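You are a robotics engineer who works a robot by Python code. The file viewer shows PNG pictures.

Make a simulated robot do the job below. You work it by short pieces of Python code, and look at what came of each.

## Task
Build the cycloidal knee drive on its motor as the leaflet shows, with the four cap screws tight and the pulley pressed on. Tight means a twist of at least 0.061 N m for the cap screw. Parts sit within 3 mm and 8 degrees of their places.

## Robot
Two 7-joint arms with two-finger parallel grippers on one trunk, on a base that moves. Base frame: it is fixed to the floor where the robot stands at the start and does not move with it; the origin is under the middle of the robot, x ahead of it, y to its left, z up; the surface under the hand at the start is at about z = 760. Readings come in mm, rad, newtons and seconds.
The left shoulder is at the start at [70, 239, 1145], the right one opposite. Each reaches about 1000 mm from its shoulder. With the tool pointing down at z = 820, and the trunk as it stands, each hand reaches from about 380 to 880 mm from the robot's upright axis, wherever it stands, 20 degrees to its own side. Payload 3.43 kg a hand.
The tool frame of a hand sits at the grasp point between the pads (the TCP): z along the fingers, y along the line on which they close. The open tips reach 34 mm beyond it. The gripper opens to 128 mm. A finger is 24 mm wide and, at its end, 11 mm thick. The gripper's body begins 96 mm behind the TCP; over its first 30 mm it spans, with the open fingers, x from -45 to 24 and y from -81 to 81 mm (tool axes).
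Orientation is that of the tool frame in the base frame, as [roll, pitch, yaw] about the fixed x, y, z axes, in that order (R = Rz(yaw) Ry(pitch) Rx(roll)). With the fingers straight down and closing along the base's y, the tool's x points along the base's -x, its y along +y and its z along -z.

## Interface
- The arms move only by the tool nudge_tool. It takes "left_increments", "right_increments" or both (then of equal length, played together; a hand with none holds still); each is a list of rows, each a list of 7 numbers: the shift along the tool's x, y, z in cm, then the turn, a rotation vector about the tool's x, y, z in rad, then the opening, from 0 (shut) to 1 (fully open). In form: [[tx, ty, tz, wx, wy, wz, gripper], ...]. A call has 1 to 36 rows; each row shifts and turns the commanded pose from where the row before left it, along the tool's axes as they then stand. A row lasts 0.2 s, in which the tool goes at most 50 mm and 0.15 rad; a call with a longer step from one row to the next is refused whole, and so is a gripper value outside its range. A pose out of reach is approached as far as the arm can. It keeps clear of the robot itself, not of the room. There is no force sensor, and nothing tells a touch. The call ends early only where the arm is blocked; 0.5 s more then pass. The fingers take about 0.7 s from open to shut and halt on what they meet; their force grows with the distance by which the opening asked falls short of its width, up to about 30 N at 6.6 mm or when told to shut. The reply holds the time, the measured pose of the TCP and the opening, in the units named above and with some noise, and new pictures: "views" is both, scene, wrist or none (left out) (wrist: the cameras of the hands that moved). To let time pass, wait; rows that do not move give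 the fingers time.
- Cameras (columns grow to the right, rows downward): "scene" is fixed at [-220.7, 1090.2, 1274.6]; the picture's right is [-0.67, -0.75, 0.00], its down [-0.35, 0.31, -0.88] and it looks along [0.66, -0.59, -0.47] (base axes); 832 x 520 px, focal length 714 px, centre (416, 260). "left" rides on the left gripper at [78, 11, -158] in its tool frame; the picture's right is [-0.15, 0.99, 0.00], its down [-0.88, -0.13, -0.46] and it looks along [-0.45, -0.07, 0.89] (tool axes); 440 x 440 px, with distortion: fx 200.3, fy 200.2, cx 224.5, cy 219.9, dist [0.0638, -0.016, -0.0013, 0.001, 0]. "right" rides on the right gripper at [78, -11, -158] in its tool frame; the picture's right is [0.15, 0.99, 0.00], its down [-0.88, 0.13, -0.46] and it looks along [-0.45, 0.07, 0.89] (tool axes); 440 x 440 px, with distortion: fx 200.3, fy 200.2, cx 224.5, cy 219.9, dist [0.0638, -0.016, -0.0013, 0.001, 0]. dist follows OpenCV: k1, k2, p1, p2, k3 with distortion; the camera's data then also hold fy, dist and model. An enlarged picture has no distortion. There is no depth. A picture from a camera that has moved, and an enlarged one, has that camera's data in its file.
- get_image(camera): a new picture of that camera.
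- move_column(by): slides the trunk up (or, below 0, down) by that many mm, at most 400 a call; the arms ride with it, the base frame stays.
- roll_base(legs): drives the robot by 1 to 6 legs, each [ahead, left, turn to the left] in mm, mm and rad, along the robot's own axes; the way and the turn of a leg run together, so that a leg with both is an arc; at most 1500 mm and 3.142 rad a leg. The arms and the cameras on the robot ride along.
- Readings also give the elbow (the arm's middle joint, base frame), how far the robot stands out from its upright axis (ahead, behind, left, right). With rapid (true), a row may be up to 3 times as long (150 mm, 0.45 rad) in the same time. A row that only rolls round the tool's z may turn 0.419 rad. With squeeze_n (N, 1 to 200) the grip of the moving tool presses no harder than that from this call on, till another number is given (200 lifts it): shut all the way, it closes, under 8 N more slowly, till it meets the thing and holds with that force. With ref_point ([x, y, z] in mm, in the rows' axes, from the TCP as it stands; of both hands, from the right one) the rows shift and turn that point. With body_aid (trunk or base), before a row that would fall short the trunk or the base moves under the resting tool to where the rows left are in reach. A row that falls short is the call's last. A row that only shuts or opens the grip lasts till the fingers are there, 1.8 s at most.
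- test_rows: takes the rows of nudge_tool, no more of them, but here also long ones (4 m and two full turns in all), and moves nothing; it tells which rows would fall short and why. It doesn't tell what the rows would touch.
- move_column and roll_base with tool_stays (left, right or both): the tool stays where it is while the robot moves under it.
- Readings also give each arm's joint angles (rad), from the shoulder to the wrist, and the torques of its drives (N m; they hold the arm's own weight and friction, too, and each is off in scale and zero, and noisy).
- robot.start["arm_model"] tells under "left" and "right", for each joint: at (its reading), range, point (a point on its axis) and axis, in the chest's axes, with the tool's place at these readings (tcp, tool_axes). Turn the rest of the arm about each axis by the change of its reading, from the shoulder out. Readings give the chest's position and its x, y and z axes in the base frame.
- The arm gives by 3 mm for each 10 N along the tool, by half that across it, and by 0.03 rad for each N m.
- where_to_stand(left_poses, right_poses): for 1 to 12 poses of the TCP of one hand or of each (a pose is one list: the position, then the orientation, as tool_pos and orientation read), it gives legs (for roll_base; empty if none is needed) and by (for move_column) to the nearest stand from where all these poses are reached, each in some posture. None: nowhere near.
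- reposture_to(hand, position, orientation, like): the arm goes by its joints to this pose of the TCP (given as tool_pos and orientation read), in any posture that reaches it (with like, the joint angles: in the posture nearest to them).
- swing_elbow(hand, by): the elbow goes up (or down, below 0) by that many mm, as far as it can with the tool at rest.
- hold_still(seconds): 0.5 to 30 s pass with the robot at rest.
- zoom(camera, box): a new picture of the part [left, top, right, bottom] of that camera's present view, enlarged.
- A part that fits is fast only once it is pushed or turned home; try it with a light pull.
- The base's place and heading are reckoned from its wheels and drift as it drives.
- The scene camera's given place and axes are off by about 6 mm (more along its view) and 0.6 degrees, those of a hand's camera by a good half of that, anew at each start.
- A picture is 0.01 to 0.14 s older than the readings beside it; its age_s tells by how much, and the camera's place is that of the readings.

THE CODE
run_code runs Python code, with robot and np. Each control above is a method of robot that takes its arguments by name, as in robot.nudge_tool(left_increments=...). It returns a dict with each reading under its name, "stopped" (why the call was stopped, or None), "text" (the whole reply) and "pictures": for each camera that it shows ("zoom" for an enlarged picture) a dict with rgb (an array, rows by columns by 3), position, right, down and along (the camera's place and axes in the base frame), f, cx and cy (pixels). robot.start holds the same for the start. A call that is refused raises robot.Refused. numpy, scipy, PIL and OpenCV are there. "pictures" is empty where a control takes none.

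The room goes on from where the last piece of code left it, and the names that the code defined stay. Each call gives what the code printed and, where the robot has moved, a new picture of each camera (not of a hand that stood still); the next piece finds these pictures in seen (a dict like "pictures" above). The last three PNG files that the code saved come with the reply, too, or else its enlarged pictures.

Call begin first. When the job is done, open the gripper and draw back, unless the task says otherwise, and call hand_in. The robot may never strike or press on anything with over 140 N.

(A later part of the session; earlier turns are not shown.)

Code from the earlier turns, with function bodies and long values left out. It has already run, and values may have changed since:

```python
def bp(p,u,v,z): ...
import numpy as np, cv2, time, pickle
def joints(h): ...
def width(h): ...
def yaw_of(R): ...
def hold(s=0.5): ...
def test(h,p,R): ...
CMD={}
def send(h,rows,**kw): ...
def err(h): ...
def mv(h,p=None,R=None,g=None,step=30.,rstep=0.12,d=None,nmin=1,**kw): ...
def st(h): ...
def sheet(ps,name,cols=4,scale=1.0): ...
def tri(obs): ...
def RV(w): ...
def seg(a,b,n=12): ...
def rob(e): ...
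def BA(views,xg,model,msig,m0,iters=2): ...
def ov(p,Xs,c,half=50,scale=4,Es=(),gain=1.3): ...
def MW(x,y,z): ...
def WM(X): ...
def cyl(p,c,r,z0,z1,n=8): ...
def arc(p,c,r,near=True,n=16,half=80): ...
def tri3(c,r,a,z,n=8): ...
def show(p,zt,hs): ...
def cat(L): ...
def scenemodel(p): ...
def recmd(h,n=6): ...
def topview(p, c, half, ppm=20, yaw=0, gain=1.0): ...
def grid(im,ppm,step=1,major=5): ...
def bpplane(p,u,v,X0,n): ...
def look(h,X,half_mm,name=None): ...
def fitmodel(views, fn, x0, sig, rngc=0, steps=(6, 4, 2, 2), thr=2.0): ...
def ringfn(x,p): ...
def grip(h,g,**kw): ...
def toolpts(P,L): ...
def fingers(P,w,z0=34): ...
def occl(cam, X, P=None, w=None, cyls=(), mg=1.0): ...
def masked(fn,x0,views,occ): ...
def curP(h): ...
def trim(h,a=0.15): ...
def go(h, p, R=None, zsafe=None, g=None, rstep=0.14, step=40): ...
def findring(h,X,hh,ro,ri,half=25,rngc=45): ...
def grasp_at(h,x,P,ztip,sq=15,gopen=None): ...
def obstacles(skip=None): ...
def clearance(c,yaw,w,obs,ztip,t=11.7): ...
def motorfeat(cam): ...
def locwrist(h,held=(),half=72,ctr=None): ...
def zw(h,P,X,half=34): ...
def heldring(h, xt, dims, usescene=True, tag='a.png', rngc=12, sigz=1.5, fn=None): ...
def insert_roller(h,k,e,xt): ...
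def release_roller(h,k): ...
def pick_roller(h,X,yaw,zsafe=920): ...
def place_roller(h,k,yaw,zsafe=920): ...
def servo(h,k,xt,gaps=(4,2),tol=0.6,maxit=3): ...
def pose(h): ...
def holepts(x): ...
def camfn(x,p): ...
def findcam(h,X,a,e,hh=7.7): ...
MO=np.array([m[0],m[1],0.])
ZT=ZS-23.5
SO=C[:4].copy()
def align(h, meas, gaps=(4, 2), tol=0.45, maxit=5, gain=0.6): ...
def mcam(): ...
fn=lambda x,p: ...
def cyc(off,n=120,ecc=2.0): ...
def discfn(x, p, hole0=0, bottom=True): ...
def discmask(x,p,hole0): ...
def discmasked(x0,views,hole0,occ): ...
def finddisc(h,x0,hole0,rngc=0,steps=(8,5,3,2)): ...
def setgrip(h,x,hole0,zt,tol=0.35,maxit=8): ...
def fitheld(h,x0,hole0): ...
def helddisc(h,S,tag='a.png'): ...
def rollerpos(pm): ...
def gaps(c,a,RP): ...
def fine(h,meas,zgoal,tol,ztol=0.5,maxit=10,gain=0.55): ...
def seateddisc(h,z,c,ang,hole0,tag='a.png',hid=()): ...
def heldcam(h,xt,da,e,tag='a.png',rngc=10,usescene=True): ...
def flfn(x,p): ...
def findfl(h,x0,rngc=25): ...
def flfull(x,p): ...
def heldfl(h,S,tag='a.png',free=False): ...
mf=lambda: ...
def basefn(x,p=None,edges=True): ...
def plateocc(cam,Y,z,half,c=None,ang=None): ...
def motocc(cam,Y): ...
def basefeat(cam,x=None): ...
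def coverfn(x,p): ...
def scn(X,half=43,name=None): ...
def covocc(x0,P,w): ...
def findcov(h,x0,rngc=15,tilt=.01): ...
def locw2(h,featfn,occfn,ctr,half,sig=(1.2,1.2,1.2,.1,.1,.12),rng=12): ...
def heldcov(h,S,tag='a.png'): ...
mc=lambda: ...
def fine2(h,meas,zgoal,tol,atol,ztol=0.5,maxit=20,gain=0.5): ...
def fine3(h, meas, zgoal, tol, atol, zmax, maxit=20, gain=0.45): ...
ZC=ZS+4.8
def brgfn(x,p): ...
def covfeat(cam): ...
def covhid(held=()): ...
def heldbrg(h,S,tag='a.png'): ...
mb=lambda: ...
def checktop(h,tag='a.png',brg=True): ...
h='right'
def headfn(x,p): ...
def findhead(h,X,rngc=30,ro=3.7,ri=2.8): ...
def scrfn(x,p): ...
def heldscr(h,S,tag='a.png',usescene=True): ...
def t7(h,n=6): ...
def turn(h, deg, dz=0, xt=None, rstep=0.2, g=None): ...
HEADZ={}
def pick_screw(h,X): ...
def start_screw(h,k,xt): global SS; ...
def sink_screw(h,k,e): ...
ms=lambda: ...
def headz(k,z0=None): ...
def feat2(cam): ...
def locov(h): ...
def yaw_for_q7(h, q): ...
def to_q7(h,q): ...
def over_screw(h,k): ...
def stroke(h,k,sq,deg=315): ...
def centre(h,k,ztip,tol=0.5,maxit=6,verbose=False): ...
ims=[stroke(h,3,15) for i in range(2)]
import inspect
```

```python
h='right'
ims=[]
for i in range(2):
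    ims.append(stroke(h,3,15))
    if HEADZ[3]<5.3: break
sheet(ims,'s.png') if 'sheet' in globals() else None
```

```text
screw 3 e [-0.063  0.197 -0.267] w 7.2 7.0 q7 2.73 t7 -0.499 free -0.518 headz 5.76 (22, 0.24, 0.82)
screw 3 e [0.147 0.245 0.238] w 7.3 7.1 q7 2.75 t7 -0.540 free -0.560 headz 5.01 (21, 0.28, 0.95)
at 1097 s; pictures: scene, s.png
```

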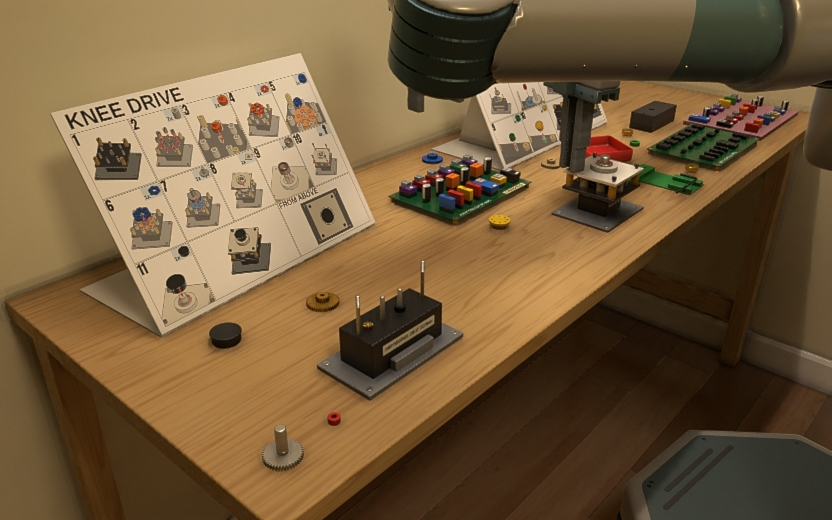

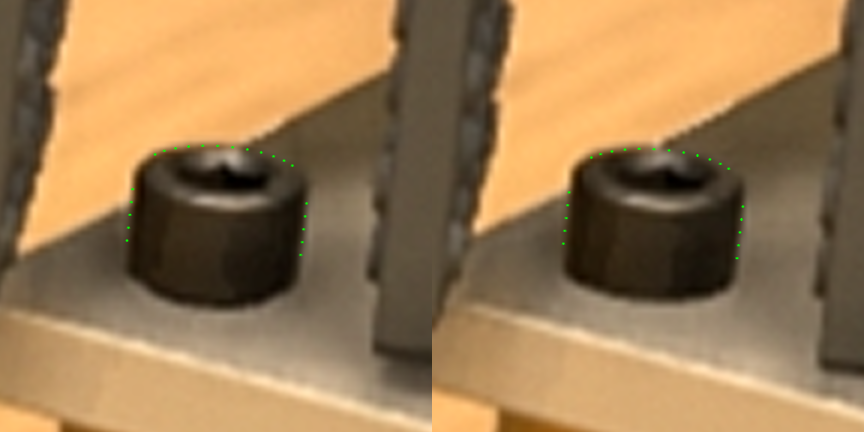

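```python
over_screw(h,0)
ims=[]
for i in range(4):
    ims.append(stroke(h,0,15))
    if HEADZ[0]<5.4: break
sheet(ims,'s.png')
```

```text
screw 0 e [ 0.4   -0.2   -0.017] w 7.2 7.3 q7 2.73 t7 -0.512 free -0.532 headz 7.2 (22, 0.13, 1.0)
screw 0 e [-0.275 -0.319 -0.087] w 7.5 7.4 q7 2.73 t7 -0.505 free -0.518 headz 6.45 (22, 0.14, 1.0)
screw 0 e [-0.193  0.395  0.256] w 6.8 6.8 q7 2.74 t7 -0.519 free -0.538 headz 5.77 (22, 0.12, 1.0)
screw 0 e [-0.291 -0.045  0.135] w 7.2 6.7 q7 2.73 t7 -0.511 free -0.490 headz 5.08 (22, 0.11, 1.0)
at 1204 s; pictures: scene, right, s.png
```

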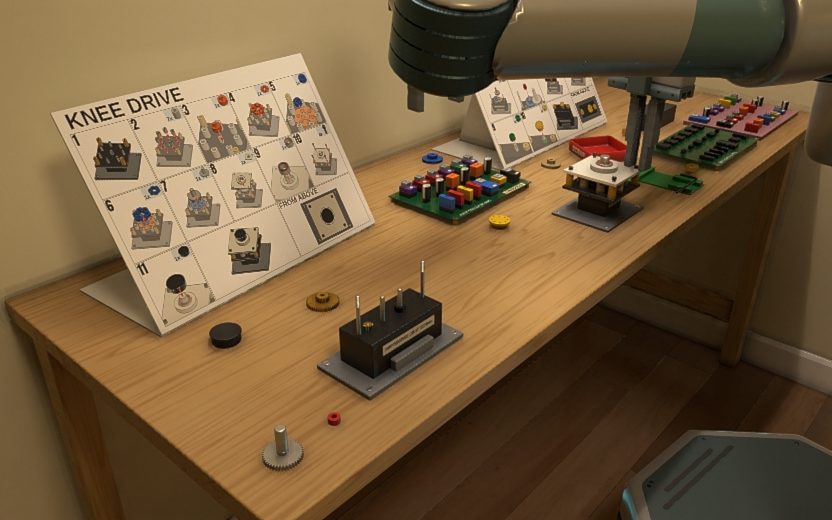

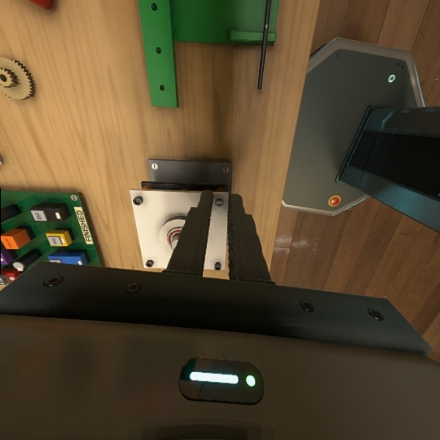

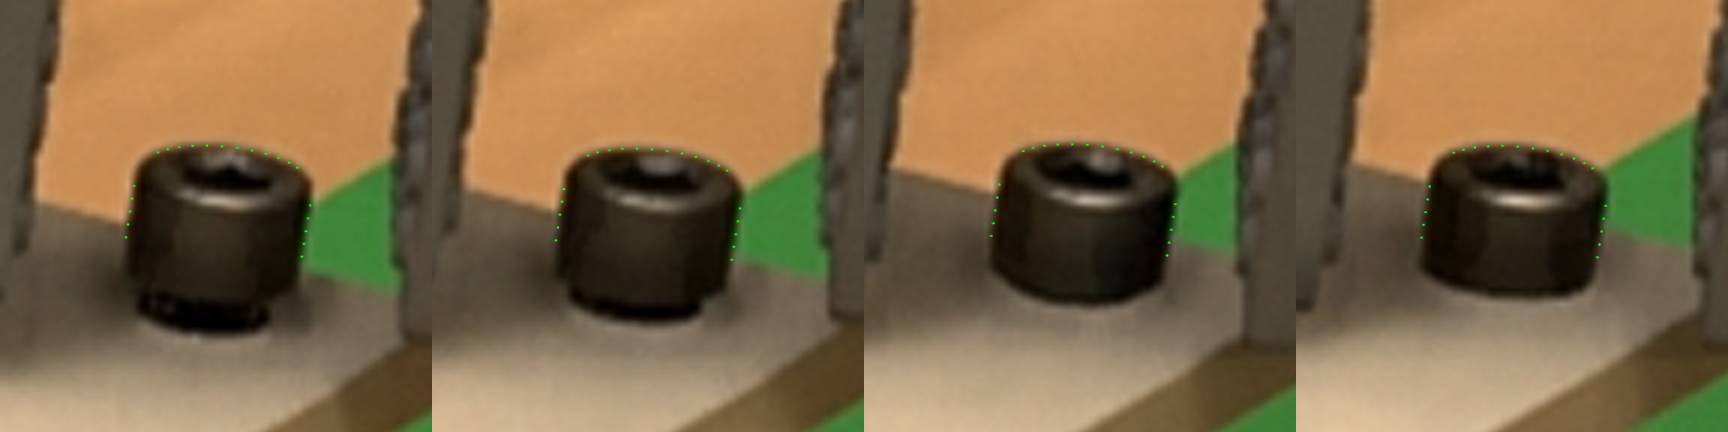

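```python
over_screw(h,2)
ims=[]
for i in range(4):
    ims.append(stroke(h,2,15))
    if HEADZ[2]<5.4: break
sheet(ims,'s.png')
```

```text
screw 2 e [-0.08   0.426 -0.53 ] w 7.5 7.5 q7 2.75 t7 -0.514 free -0.492 headz 7.06 (22, 0.09, 1.0)
screw 2 e [ 0.22  -0.098  0.205] w 7.1 7.1 q7 2.73 t7 -0.532 free -0.518 headz 6.37 (22, 0.15, 1.0)
screw 2 e [-0.397  0.301  0.159] w 6.9 6.9 q7 2.75 t7 -0.492 free -0.502 headz 5.72 (22, 0.15, 1.0)
screw 2 e [-0.21  -0.036  0.328] w 7.2 6.8 q7 2.75 t7 -0.524 free -0.508 headz 5.06 (22, 0.21, 1.0)
at 1318 s; pictures: scene, right, s.png
```

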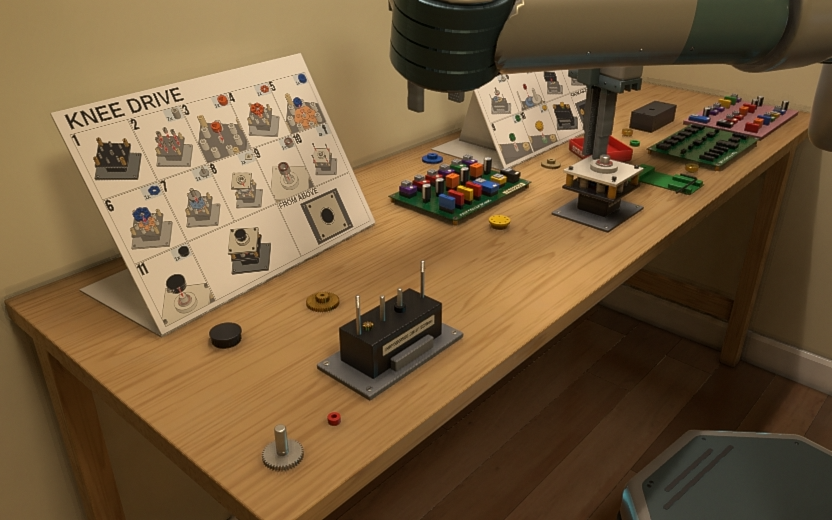

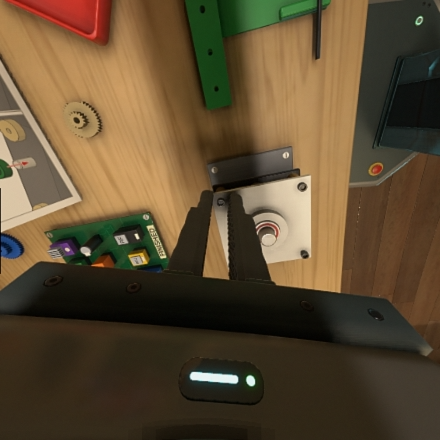

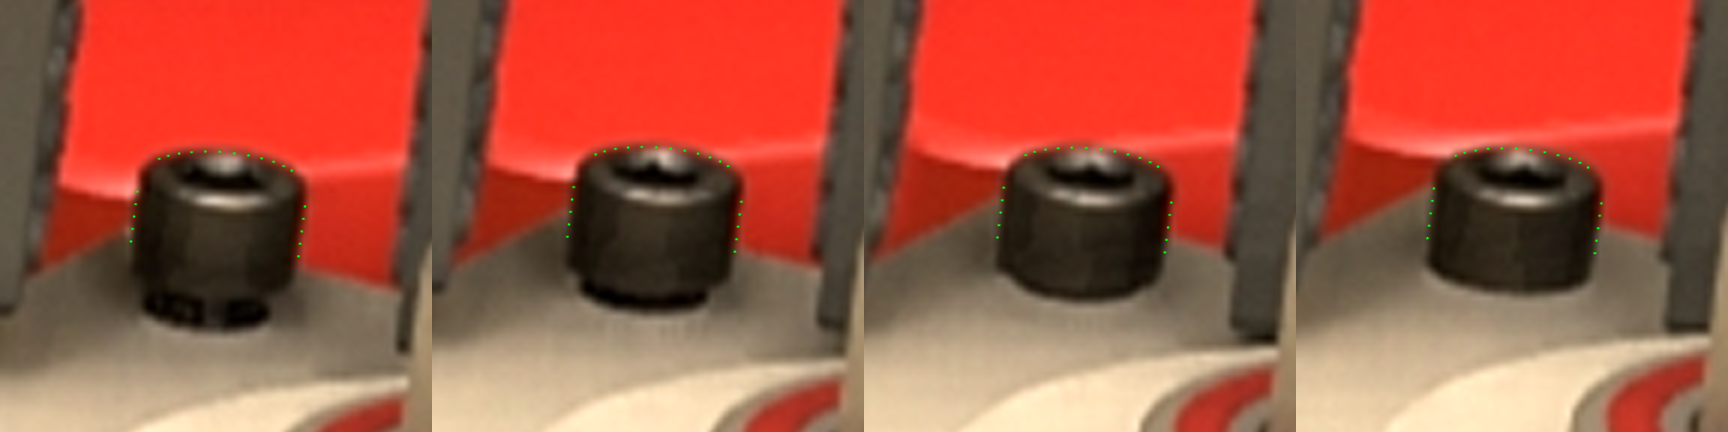

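```python
over_screw(h,1)
ims=[]
for i in range(4):
    ims.append(stroke(h,1,15))
    if HEADZ[1]<5.4: break
sheet(ims,'s.png')
```

```text
screw 1 e [-0.356 -0.111  0.26 ] w 7.2 6.4 q7 2.74 t7 -0.505 free -0.520 headz 7.15 (22, 0.21, 1.0)
screw 1 e [ 0.173  0.171 -0.005] w 7.2 7.0 q7 2.75 t7 -0.500 free -0.492 headz 6.44 (22, 0.14, 1.0)
screw 1 e [-0.019 -0.438  0.276] w 7.2 6.8 q7 2.74 t7 -0.516 free -0.542 headz 5.73 (22, 0.15, 1.0)
screw 1 e [-0.274  0.218  0.307] w 7.2 7.0 q7 2.74 t7 -0.530 free -0.492 headz 5.23 (22, 0.2, 1.0)
at 1427 s; pictures: scene, right, s.png
```

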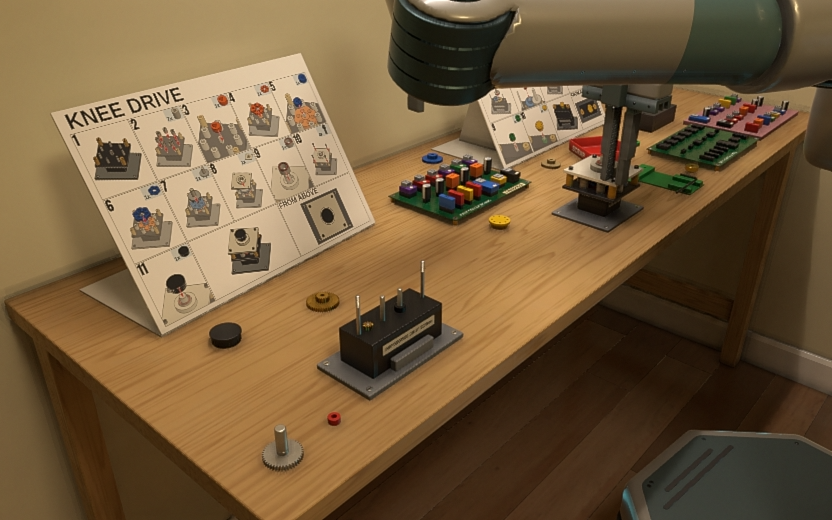

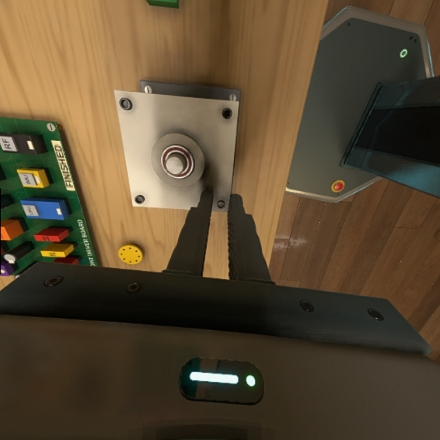

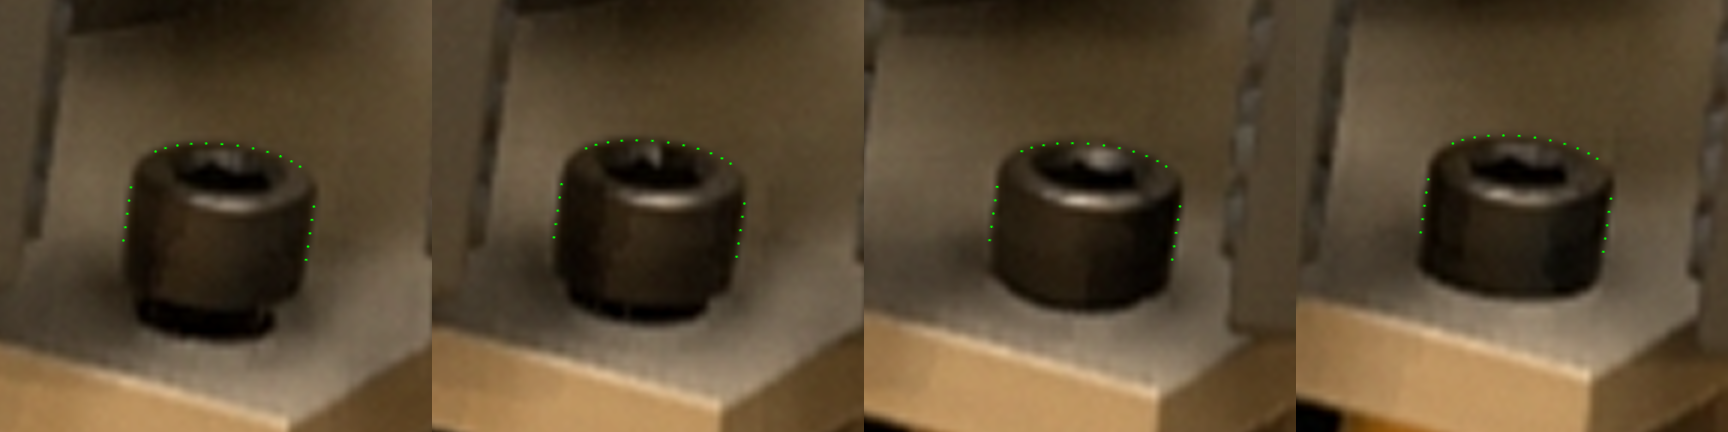

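```python
def tight(h,k,sq,steps=6,deg=30,n=6,zt=1.3):
    e,P=centre(h,k,zt)
    t0=t7(h,n)
    grip(h,0.0,squeeze_n=sq); hold(0.5); w=width(h); tg=t7(h,n)
    print('screw',k,'e',e,'w',w,'free %.3f gripped %.3f'%(t0.mean(),tg.mean()))
    L=[]
    for i in range(steps):
        turn(h,deg,rstep=0.15); t=t7(h,n); L.append(t.mean())
        print('  %d: t7 %.3f sd %.3f w %.1f q7 %.3f'%((i+1)*deg,t.mean(),t.std(),width(h),joints(h)[6]), err(h))
    return L
L=tight(h,1,25,steps=6)
```

```text
screw 1 e [-0.173 -0.123 -1.072] w 7.2 free -0.497 gripped -0.523
  30: t7 -0.513 sd 0.015 w 6.8 q7 -2.215 (array([0.236, 1.024, 9.984]), array([-0.349, -0.182, -0.513]))
  60: t7 -0.518 sd 0.047 w 6.8 q7 -1.707 (array([ 0.136,  0.824, 10.084]), array([-0.201,  0.348, -0.021]))
  90: t7 -0.502 sd 0.032 w 6.8 q7 -1.180 (array([ 0.036,  0.924, 10.084]), array([ 0.075,  0.291, -0.159]))
  120: t7 -0.483 sd 0.029 w 7.2 q7 -0.658 (array([-0.064,  1.224, 10.284]), array([0.098, 0.143, 0.037]))
  150: t7 -0.537 sd 0.015 w 7.2 q7 -0.133 (array([ 0.636,  0.924, 12.084]), array([ 0.209, -0.109, -0.044]))
  180: t7 -0.505 sd 0.029 w 7.4 q7 0.396 (array([ 0.536,  0.524, 12.184]), array([ 0.13 , -0.256, -0.067]))
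at 1467 s; pictures: scene, right, 2935_zoom.png, 2938_zoom.png, 2941_zoom.png
```

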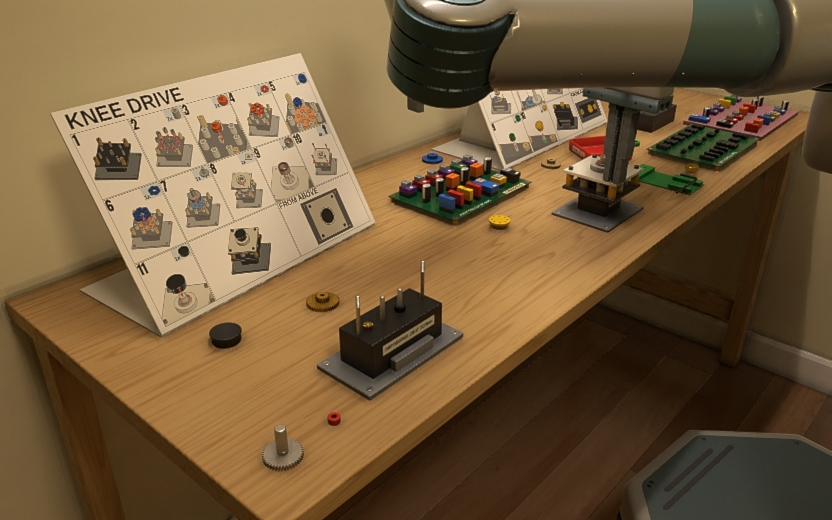

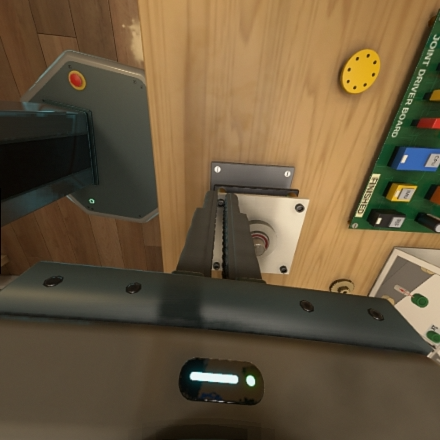

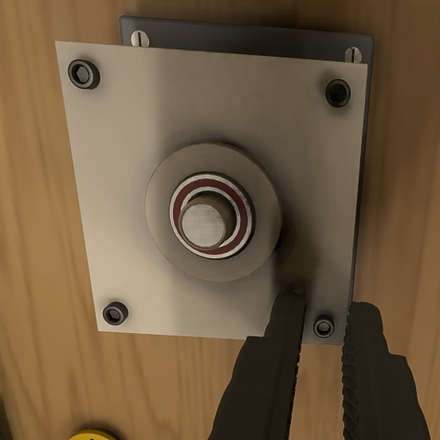

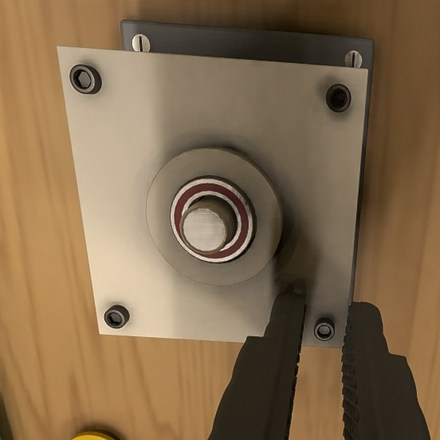

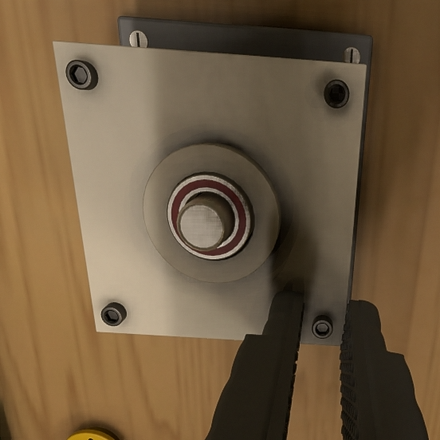

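```python
st(h); print(CMD[h][0]); r=hold(0.5); print(r['text'])
P,pm,q,d=locov(h); print(P[0]+P[1]@[0,0,34]-[SO[1][0],SO[1][1],ZC],q)
c=np.array([SO[1][0],SO[1][1],ZC+5]); ps=scn(c,half=43)
from PIL import Image
Image.fromarray(ps['rgb']).save('a.png')
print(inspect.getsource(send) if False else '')
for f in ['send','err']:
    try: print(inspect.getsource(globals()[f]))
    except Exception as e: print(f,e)
```

```text
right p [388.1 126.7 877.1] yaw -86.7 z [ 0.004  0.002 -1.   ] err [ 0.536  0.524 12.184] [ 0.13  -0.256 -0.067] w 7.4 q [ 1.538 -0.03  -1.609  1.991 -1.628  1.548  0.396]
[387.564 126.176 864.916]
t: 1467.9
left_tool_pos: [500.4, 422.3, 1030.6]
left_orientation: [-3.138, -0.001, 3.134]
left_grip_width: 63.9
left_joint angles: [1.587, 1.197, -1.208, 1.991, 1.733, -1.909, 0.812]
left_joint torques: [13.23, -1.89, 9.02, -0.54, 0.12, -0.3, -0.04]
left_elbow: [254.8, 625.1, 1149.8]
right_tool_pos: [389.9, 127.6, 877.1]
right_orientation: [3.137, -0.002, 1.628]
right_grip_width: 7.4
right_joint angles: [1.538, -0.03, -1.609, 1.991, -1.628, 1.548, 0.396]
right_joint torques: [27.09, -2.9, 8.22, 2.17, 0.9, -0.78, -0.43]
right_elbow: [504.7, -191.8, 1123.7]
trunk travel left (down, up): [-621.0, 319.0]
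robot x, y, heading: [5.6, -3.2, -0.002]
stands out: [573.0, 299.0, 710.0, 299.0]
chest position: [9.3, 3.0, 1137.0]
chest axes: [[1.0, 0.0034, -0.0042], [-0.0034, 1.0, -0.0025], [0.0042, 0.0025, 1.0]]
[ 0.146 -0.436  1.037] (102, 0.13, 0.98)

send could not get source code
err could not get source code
at 1468 s; pictures: scene, a.png
```

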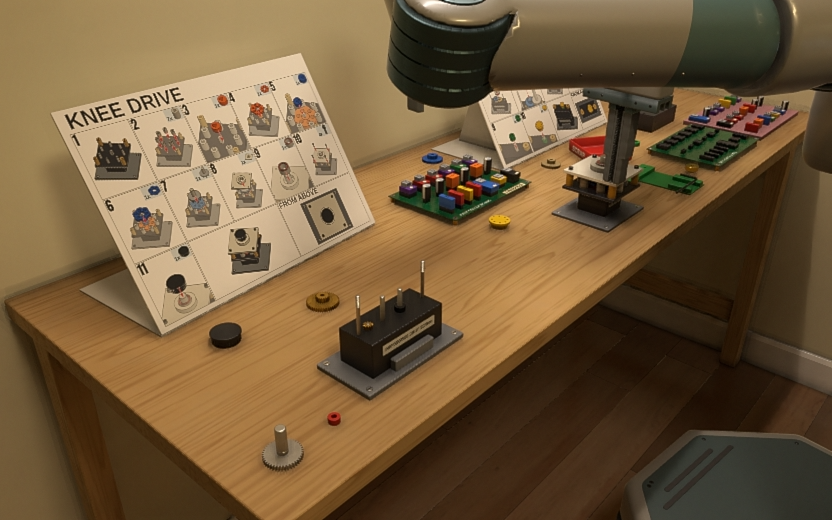

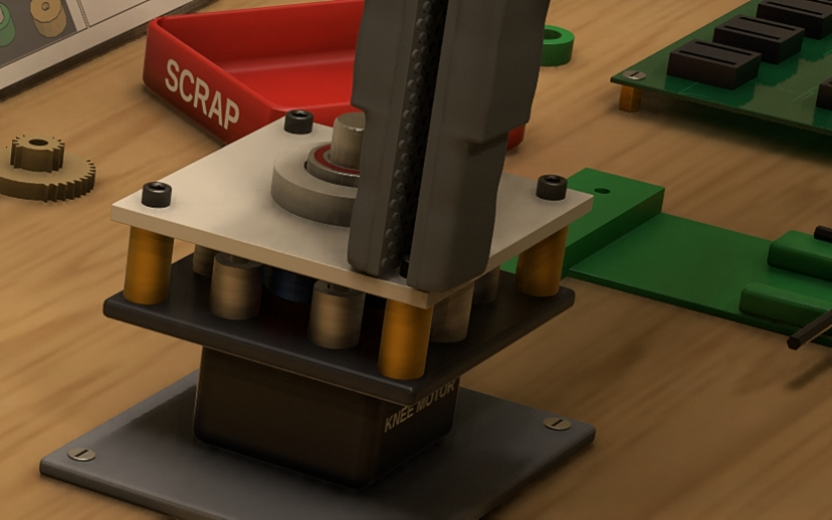

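```python
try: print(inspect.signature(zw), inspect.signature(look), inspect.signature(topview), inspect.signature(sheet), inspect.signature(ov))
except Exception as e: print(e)
P,pm,q,d=locov(h)
c=np.array([SO[1][0],SO[1][1],ZC+5])
pz=look(h,c,15)
print(type(pz), pz.keys() if isinstance(pz,dict) else len(pz))
print(pz['f'],pz['rgb'].shape)
Image.fromarray(pz['rgb']).resize((880,880),Image.BICUBIC).save('a.png')
```

```text
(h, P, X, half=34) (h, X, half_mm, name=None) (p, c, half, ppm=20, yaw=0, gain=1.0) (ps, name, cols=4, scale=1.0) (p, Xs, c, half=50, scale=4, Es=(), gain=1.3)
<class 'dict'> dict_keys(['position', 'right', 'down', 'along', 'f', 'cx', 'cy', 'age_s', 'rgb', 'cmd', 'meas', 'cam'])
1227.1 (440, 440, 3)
at 1468 s; pictures: a.png
```

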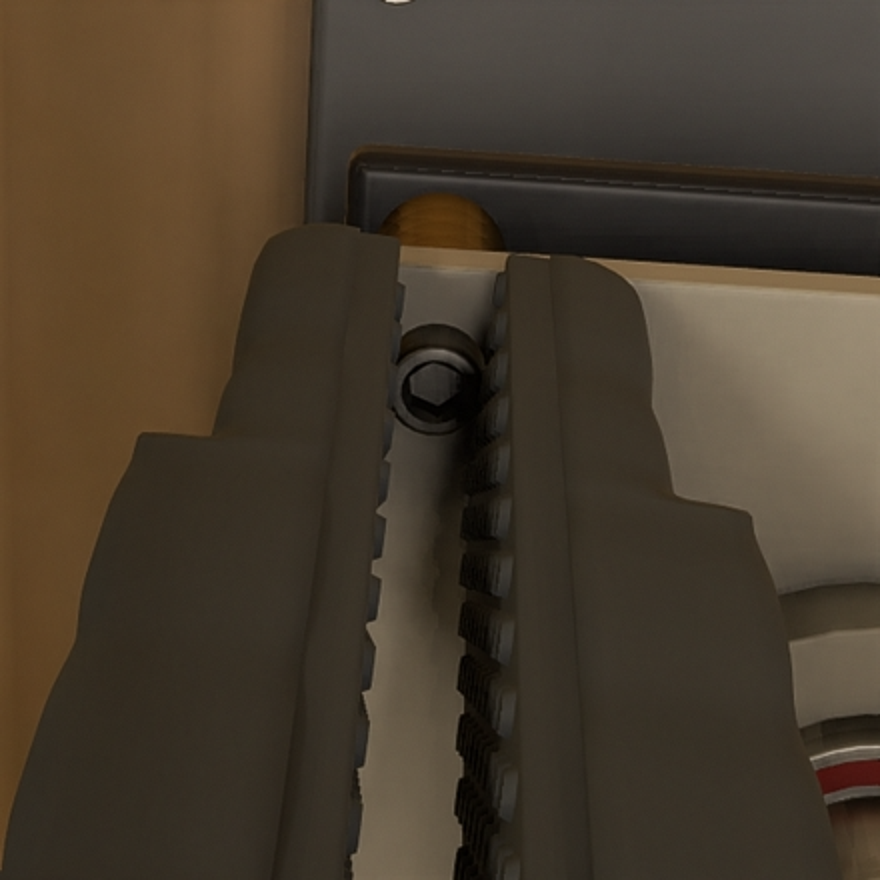

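```python
def hexshot(h,k,n=2,box=None):
    c=np.array([SO[k][0],SO[k][1],ZC+5]); 
    ims=[]
    for i in range(n):
        r=robot.zoom(camera=h,box=HB); ims.append(r['pictures']['zoom']['rgb'].astype(float))
    im=np.mean(ims,0); return im
# find box for the head in the raw right picture
HB=[221-18,206-18,221+18,206+18]
def show(im,g=2.2):
    return np.clip(255*(im/255*g)**0.8,0,255).astype(np.uint8)
ims=[show(hexshot(h,1))]
for i in range(3):
    turn(h,20,rstep=0.15); t=t7(h,3); ims.append(show(hexshot(h,1))); print(t,width(h),curP(h) if False else '')
print(ims[0].shape)
Image.fromarray(np.hstack(ims)).save('a.png')
```

```text
[-0.48 -0.5  -0.53] 7.2 
[-0.49 -0.48 -0.55] 6.7 
[-0.51 -0.5  -0.47] 7.0 
(440, 440, 3)
at 1476 s; pictures: scene, right, a.png
```

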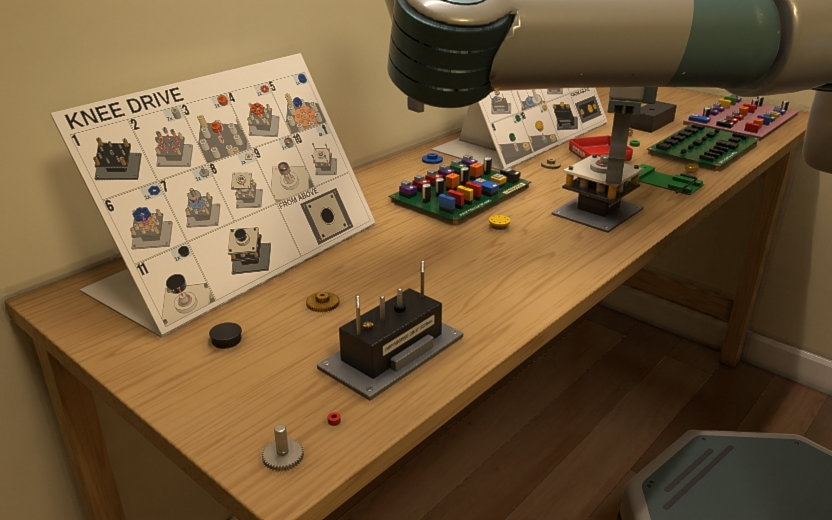

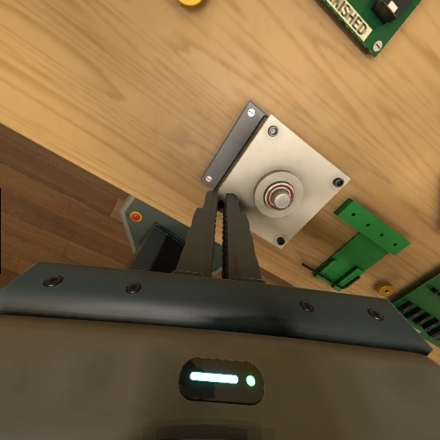

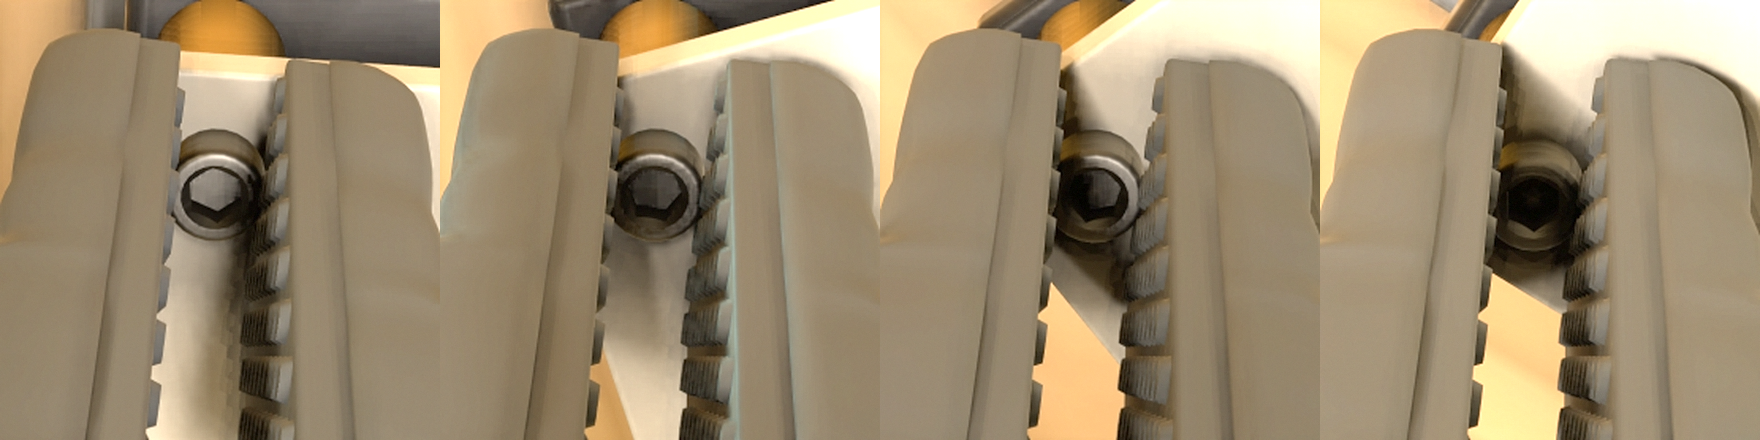

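```python
AM=robot.start['arm_model']
print({k:(v if k!='joints' else v[:2]) for k,v in AM['right'].items()} if isinstance(AM['right'],dict) else AM['right'])
```

```text
{'at': [1.67133, 0.29775, -1.34146, 1.3247, -1.54165, 1.84289, -2.09928], 'range': [[-1.15192, 2.96706], [-0.40143, 2.56563], [-2.56563, 2.56563], [0.03491, 2.51327], [-2.86234, 2.86234], [-2.00713, 2.00713], [-3.00197, 3.00197]], 'point': [[65.1, -164.7, 0.4], [65.1, -240.9, 0.3], [187.3, -278.6, 13.1], [480.9, -336.2, 51.4], [561.1, -263.4, 82.0], [671.9, -73.1, 144.6], [672.3, -73.0, 89.6]], 'axis': [[0.0, -1.0, -0.0013], [0.1046, 0.0012, -0.9945], [0.9508, -0.2934, 0.0996], [-0.1681, -0.2185, 0.9612], [0.484, 0.8312, 0.2736], [-0.8633, 0.5047, -0.006], [0.0077, 0.0013, -1.0]], 'slides': [False, False, False, False, False, False, False], 'tcp': [673.7, -72.8, -91.4], 'tool_axes': [[-1.0, 0.0005, -0.0077], [0.0005, 1.0, 0.0013], [0.0077, 0.0013, -1.0]]}
at 1476 s; pictures: none, as the robot has not moved
```

```python
def jac(h,r):
    m=AM[h]; q=np.array(r[h+'_joint angles']); pts=np.array(m['point'],float); ax=np.array(m['axis'],float); tcp=np.array(m['tcp'],float)
    for i in range(7):
        Rj=RV(ax[i]/np.linalg.norm(ax[i])*(q[i]-m['at'][i])); o=pts[i].copy()
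        for j in range(i+1,7): pts[j]=o+Rj@(pts[j]-o); ax[j]=Rj@ax[j]
        tcp=o+Rj@(tcp-o)
    C=np.array(r['chest axes']).T
    Jv=np.array([C@np.cross(ax[i],tcp-pts[i])/1000 for i in range(7)]); Jw=np.array([C@ax[i] for i in range(7)])
    return Jv,Jw,np.array(r['chest position'])+C@tcp
def tq(h,n=3):
    rs=[hold(0.5) for i in range(n)]
    return np.mean([r[h+'_joint torques'] for r in rs],0),np.mean([r[h+'_tool_pos'] for r in rs],0),rs[-1]
def force(h,t,t0,r):
    Jv,Jw,_=jac(h,r); return np.linalg.lstsq(Jv,t-t0,rcond=None)[0]   # force the arm exerts
t0,p0,r=tq(h,4); Jv,Jw,tc=jac(h,r); print(tc,p0); print(Jv.round(3)); print(t0)
for i in range(6):
    mv(h,d=[0,0,1.5],step=2); t,p,r=tq(h,2); print(1.5*(i+1),'dz %.2f'%(p[2]-p0[2]),'F',force(h,t,t0,r).round(1),'w',width(h),(t-t0).round(2))
    if p[2]-p0[2]>2.5: break
```

```text
[386.453 127.536 878.826] [390.  127.9 874.6]
[[ 0.26   0.001  0.313]
 [ 0.365 -0.326 -0.019]
 [ 0.01   0.243  0.353]
 [-0.321 -0.101  0.019]
 [-0.213 -0.101 -0.   ]
 [ 0.101 -0.213  0.002]
 [ 0.     0.    -0.   ]]
[26.305 -3.86   8.955  1.04  -0.015 -1.355 -0.475]
1.5 dz 0.10 F [-1.2 -1.9  4.1] w 7.0 [ 0.8   0.28  1.14  0.69  0.42  0.21 -0.04]
3.0 dz 0.10 F [-1.3 -2.4  8.2] w 7.0 [ 2.21  0.17  2.31  0.86  0.42  0.38 -0.02]
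4.5 dz 0.20 F [-1.1 -2.3 10.1] w 7.0 [ 2.89  0.18  2.98  0.71  0.58  0.36 -0.02]
6.0 dz 2.85 F [-0.7 -3.  14. ] w 6.4 [ 4.04  0.64  4.37  0.75  0.62  0.39 -0.03]
at 1483 s; pictures: scene
```

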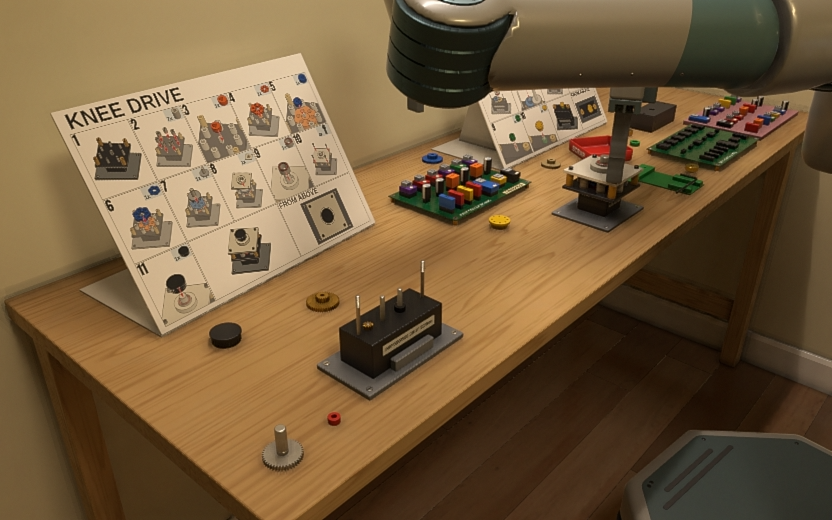

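```python
def tipz(h,k):
    P,pm,q,d=locov(h); return (P[0]+P[1]@[0,0,34]-[SO[k][0],SO[k][1],ZC]).round(2)
print(tipz(h,1))
LOG=[]
for i in range(7):
    mv(h,d=[0,0,1.5],step=2); t,p,r=tq(h,2); tz=tipz(h,1); LOG.append((t,p,tz))
    print(6+1.5*(i+1),'dz %.2f'%(p[2]-p0[2]),tz,'F',force(h,t,t0,r).round(1),'w',width(h),(t-t0).round(2))
    if tz[2]>3.0: break
```

```text
[ 0.2  -0.14  1.96]
7.5 dz 8.00 [-0.69 -0.37  7.66] F [ 2.9 -2.7 -0.8] w 0.0 [ 0.85  1.92 -1.21 -0.68 -0.16  0.5  -0.03]
at 1485 s; pictures: scene, right, 3043_zoom.png, 3047_zoom.png
```

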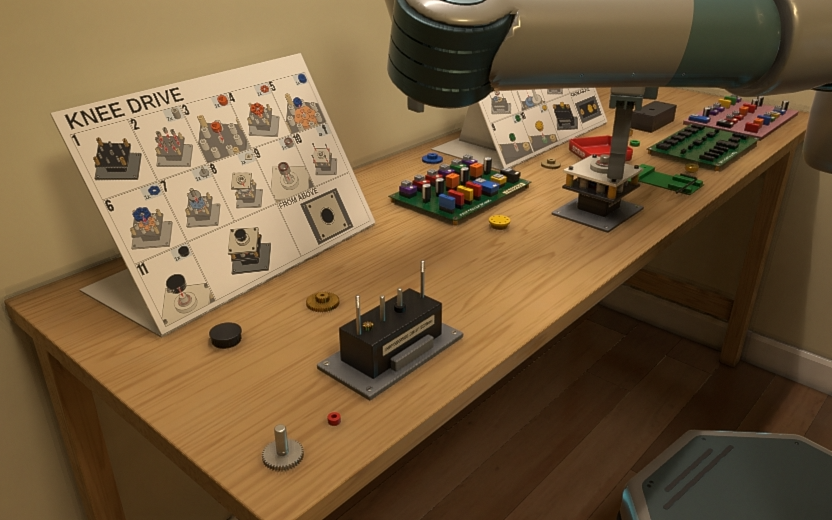

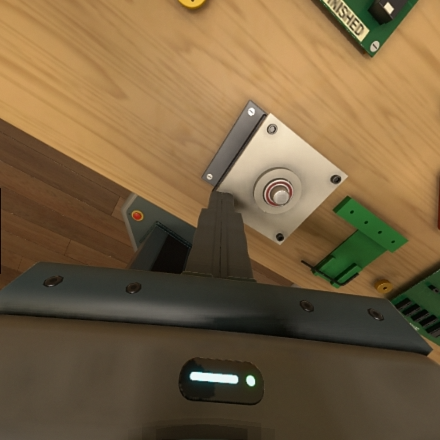

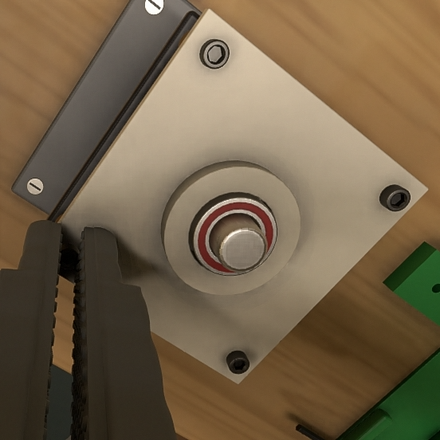

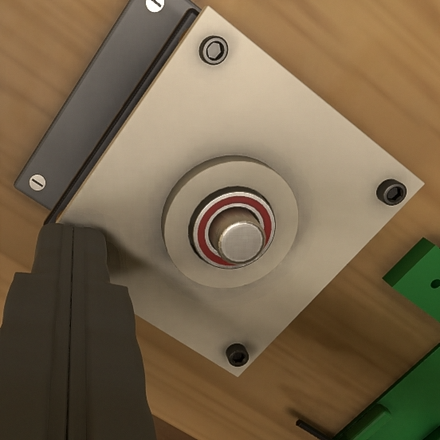

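```python
grip(h,0.3,squeeze_n=200)
print(CMD[h][0],curP(h)[0] if isinstance(curP(h),tuple) else curP(h))
mv(h,d=[0,0,70],step=15)
st(h)
to_q7(h,-0.5); st(h)
print(yaw_of(CMD[h][1]))
c=np.array([385,-110,775.]); ps=scn(c,half=50); Image.fromarray(ps['rgb']).save('a.png')
r=robot.zoom(camera='scene',box=[270,130,350,210]); Image.fromarray(r['pictures']['zoom']['rgb']).save('b.png')
```

```text
[387.564 126.176 872.416] [array([387.282, 126.588, 877.558]), array([[ 0.836,  0.549,  0.001],
       [ 0.549, -0.836,  0.   ],
       [ 0.001,  0.   , -1.   ]])]
right p [386.4 126.9 952.2] yaw -146.7 z [ 0.003  0.001 -1.   ] err [-1.164  0.724  9.784] [ 0.066 -0.162 -0.055] w 38.5 q [ 1.614 -0.033 -1.478  1.984 -1.501  1.637  1.442]
right p [387.2 126.5 953.1] yaw -35.6 z [-0.001 -0.001 -1.   ] err [-0.364  0.324 10.684] [-0.074  0.053 -0.227] w 38.5 q [ 1.574 -0.037 -1.443  1.979 -1.52   1.686 -0.499]
-35.38747074326608
at 1489 s; pictures: scene, right, a.png, b.png
```

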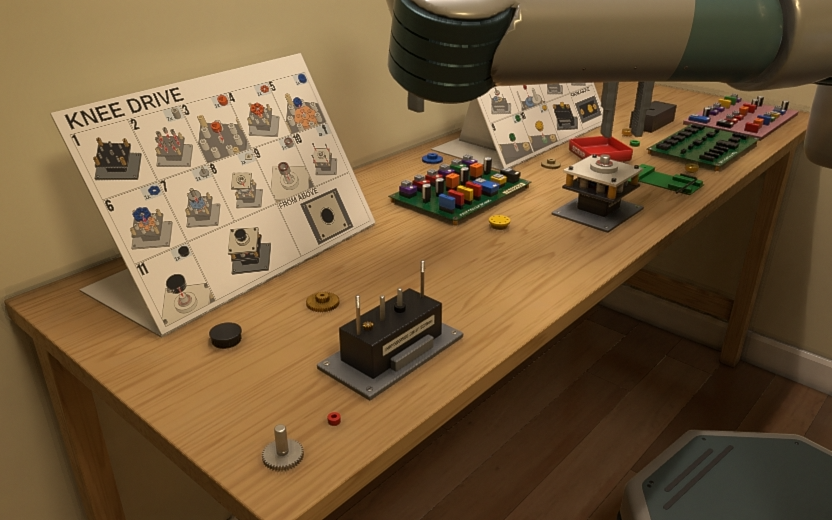

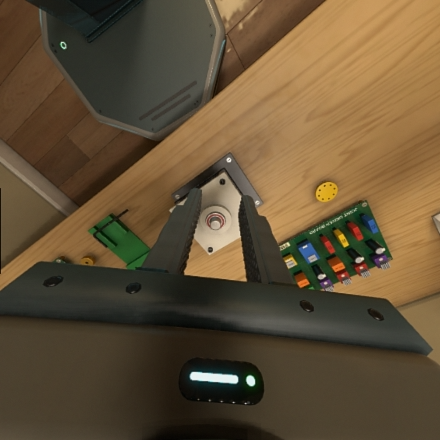

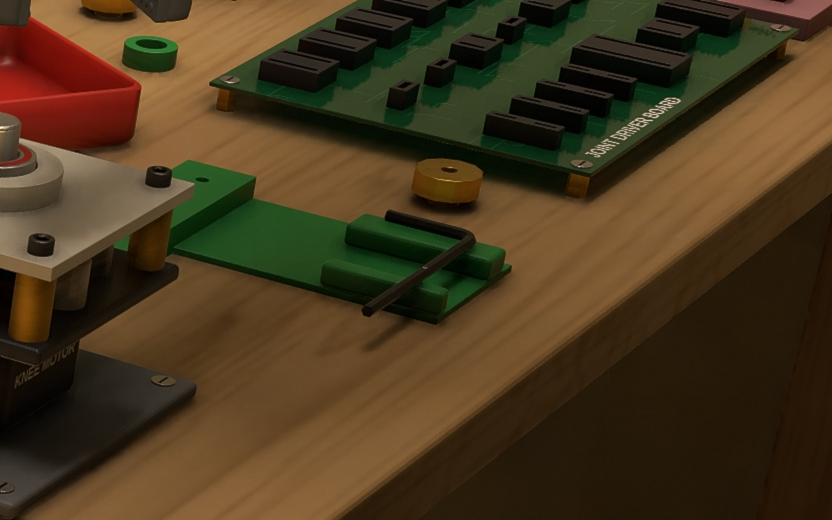

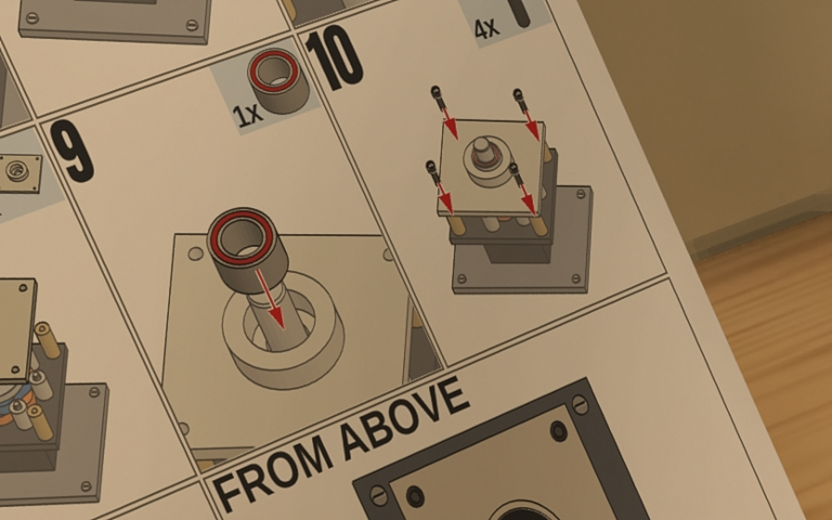

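```python
P,pm,q,d=locov(h); print(P[0],q, CMD[h][0], tq(h,3)[1])
print(type(CMD[h]))
CMD[h]=type(CMD[h])([np.array([CMD[h][0][0],CMD[h][0][1],P[0][2]]),CMD[h][1]])
st('right'); st('left')
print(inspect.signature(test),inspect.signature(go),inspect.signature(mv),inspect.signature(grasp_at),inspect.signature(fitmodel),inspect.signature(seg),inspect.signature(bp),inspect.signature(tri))
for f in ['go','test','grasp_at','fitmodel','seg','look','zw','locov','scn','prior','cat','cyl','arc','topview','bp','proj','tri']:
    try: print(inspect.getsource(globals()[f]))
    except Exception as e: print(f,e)
```

```text
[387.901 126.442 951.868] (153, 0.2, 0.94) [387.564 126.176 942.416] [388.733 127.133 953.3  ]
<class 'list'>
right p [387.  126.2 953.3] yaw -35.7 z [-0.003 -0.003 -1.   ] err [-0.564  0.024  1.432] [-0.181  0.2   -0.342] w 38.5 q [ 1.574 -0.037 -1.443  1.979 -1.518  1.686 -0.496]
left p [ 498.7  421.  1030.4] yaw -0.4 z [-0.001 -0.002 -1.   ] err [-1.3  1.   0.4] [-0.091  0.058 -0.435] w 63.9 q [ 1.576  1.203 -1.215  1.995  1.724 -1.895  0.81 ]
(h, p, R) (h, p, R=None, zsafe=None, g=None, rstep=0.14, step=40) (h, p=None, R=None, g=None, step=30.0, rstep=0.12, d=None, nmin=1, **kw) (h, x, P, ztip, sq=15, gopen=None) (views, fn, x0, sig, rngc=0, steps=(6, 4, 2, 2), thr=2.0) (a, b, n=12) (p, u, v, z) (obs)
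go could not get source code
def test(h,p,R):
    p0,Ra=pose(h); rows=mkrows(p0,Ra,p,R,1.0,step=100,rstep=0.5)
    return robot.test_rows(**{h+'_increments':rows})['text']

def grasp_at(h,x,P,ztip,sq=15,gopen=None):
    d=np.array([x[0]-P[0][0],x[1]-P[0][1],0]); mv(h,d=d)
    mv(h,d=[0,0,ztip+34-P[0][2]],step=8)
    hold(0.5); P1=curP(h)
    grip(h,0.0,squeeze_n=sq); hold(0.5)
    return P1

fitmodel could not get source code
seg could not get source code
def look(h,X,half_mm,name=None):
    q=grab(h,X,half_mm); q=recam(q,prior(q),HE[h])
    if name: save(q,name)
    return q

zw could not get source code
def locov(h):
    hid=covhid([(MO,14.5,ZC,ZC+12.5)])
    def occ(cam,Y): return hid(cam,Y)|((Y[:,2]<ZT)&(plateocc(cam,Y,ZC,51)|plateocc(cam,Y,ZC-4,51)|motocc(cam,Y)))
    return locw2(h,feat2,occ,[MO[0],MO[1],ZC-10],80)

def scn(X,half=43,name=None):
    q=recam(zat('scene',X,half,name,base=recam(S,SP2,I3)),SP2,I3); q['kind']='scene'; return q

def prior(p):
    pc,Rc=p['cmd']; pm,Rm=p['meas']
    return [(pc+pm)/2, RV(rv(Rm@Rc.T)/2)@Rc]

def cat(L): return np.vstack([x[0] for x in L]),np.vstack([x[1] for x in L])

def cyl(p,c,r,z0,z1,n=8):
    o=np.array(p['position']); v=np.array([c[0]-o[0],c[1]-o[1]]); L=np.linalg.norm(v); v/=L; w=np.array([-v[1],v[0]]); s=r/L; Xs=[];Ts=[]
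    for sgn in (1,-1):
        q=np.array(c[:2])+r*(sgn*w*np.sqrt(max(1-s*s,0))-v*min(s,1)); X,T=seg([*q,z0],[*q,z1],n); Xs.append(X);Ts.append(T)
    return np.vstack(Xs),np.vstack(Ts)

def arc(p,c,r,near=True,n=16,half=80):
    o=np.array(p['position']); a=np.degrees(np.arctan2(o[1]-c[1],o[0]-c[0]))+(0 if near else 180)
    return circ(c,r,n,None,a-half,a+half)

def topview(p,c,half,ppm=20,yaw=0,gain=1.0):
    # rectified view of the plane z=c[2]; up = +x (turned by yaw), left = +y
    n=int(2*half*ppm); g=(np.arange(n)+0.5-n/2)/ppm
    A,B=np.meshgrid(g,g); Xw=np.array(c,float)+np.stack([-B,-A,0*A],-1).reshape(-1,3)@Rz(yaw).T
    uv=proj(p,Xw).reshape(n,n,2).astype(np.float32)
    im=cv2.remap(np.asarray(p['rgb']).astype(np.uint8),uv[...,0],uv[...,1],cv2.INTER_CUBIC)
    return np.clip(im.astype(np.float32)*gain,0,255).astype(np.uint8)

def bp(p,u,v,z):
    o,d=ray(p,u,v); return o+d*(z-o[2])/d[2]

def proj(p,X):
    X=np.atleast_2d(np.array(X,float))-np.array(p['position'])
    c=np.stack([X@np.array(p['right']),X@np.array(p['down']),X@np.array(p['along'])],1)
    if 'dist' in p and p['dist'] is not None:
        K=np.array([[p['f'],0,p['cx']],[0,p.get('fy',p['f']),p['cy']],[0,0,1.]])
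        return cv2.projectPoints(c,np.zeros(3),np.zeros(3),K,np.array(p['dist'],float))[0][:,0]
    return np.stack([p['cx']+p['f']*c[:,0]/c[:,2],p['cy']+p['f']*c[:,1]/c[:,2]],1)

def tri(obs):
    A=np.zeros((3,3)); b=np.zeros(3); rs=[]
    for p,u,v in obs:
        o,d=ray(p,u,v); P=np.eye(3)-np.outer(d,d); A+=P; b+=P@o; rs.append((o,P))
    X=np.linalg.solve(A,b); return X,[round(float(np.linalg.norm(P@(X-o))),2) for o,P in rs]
at 1490 s; pictures: scene, 3055_zoom.png
```

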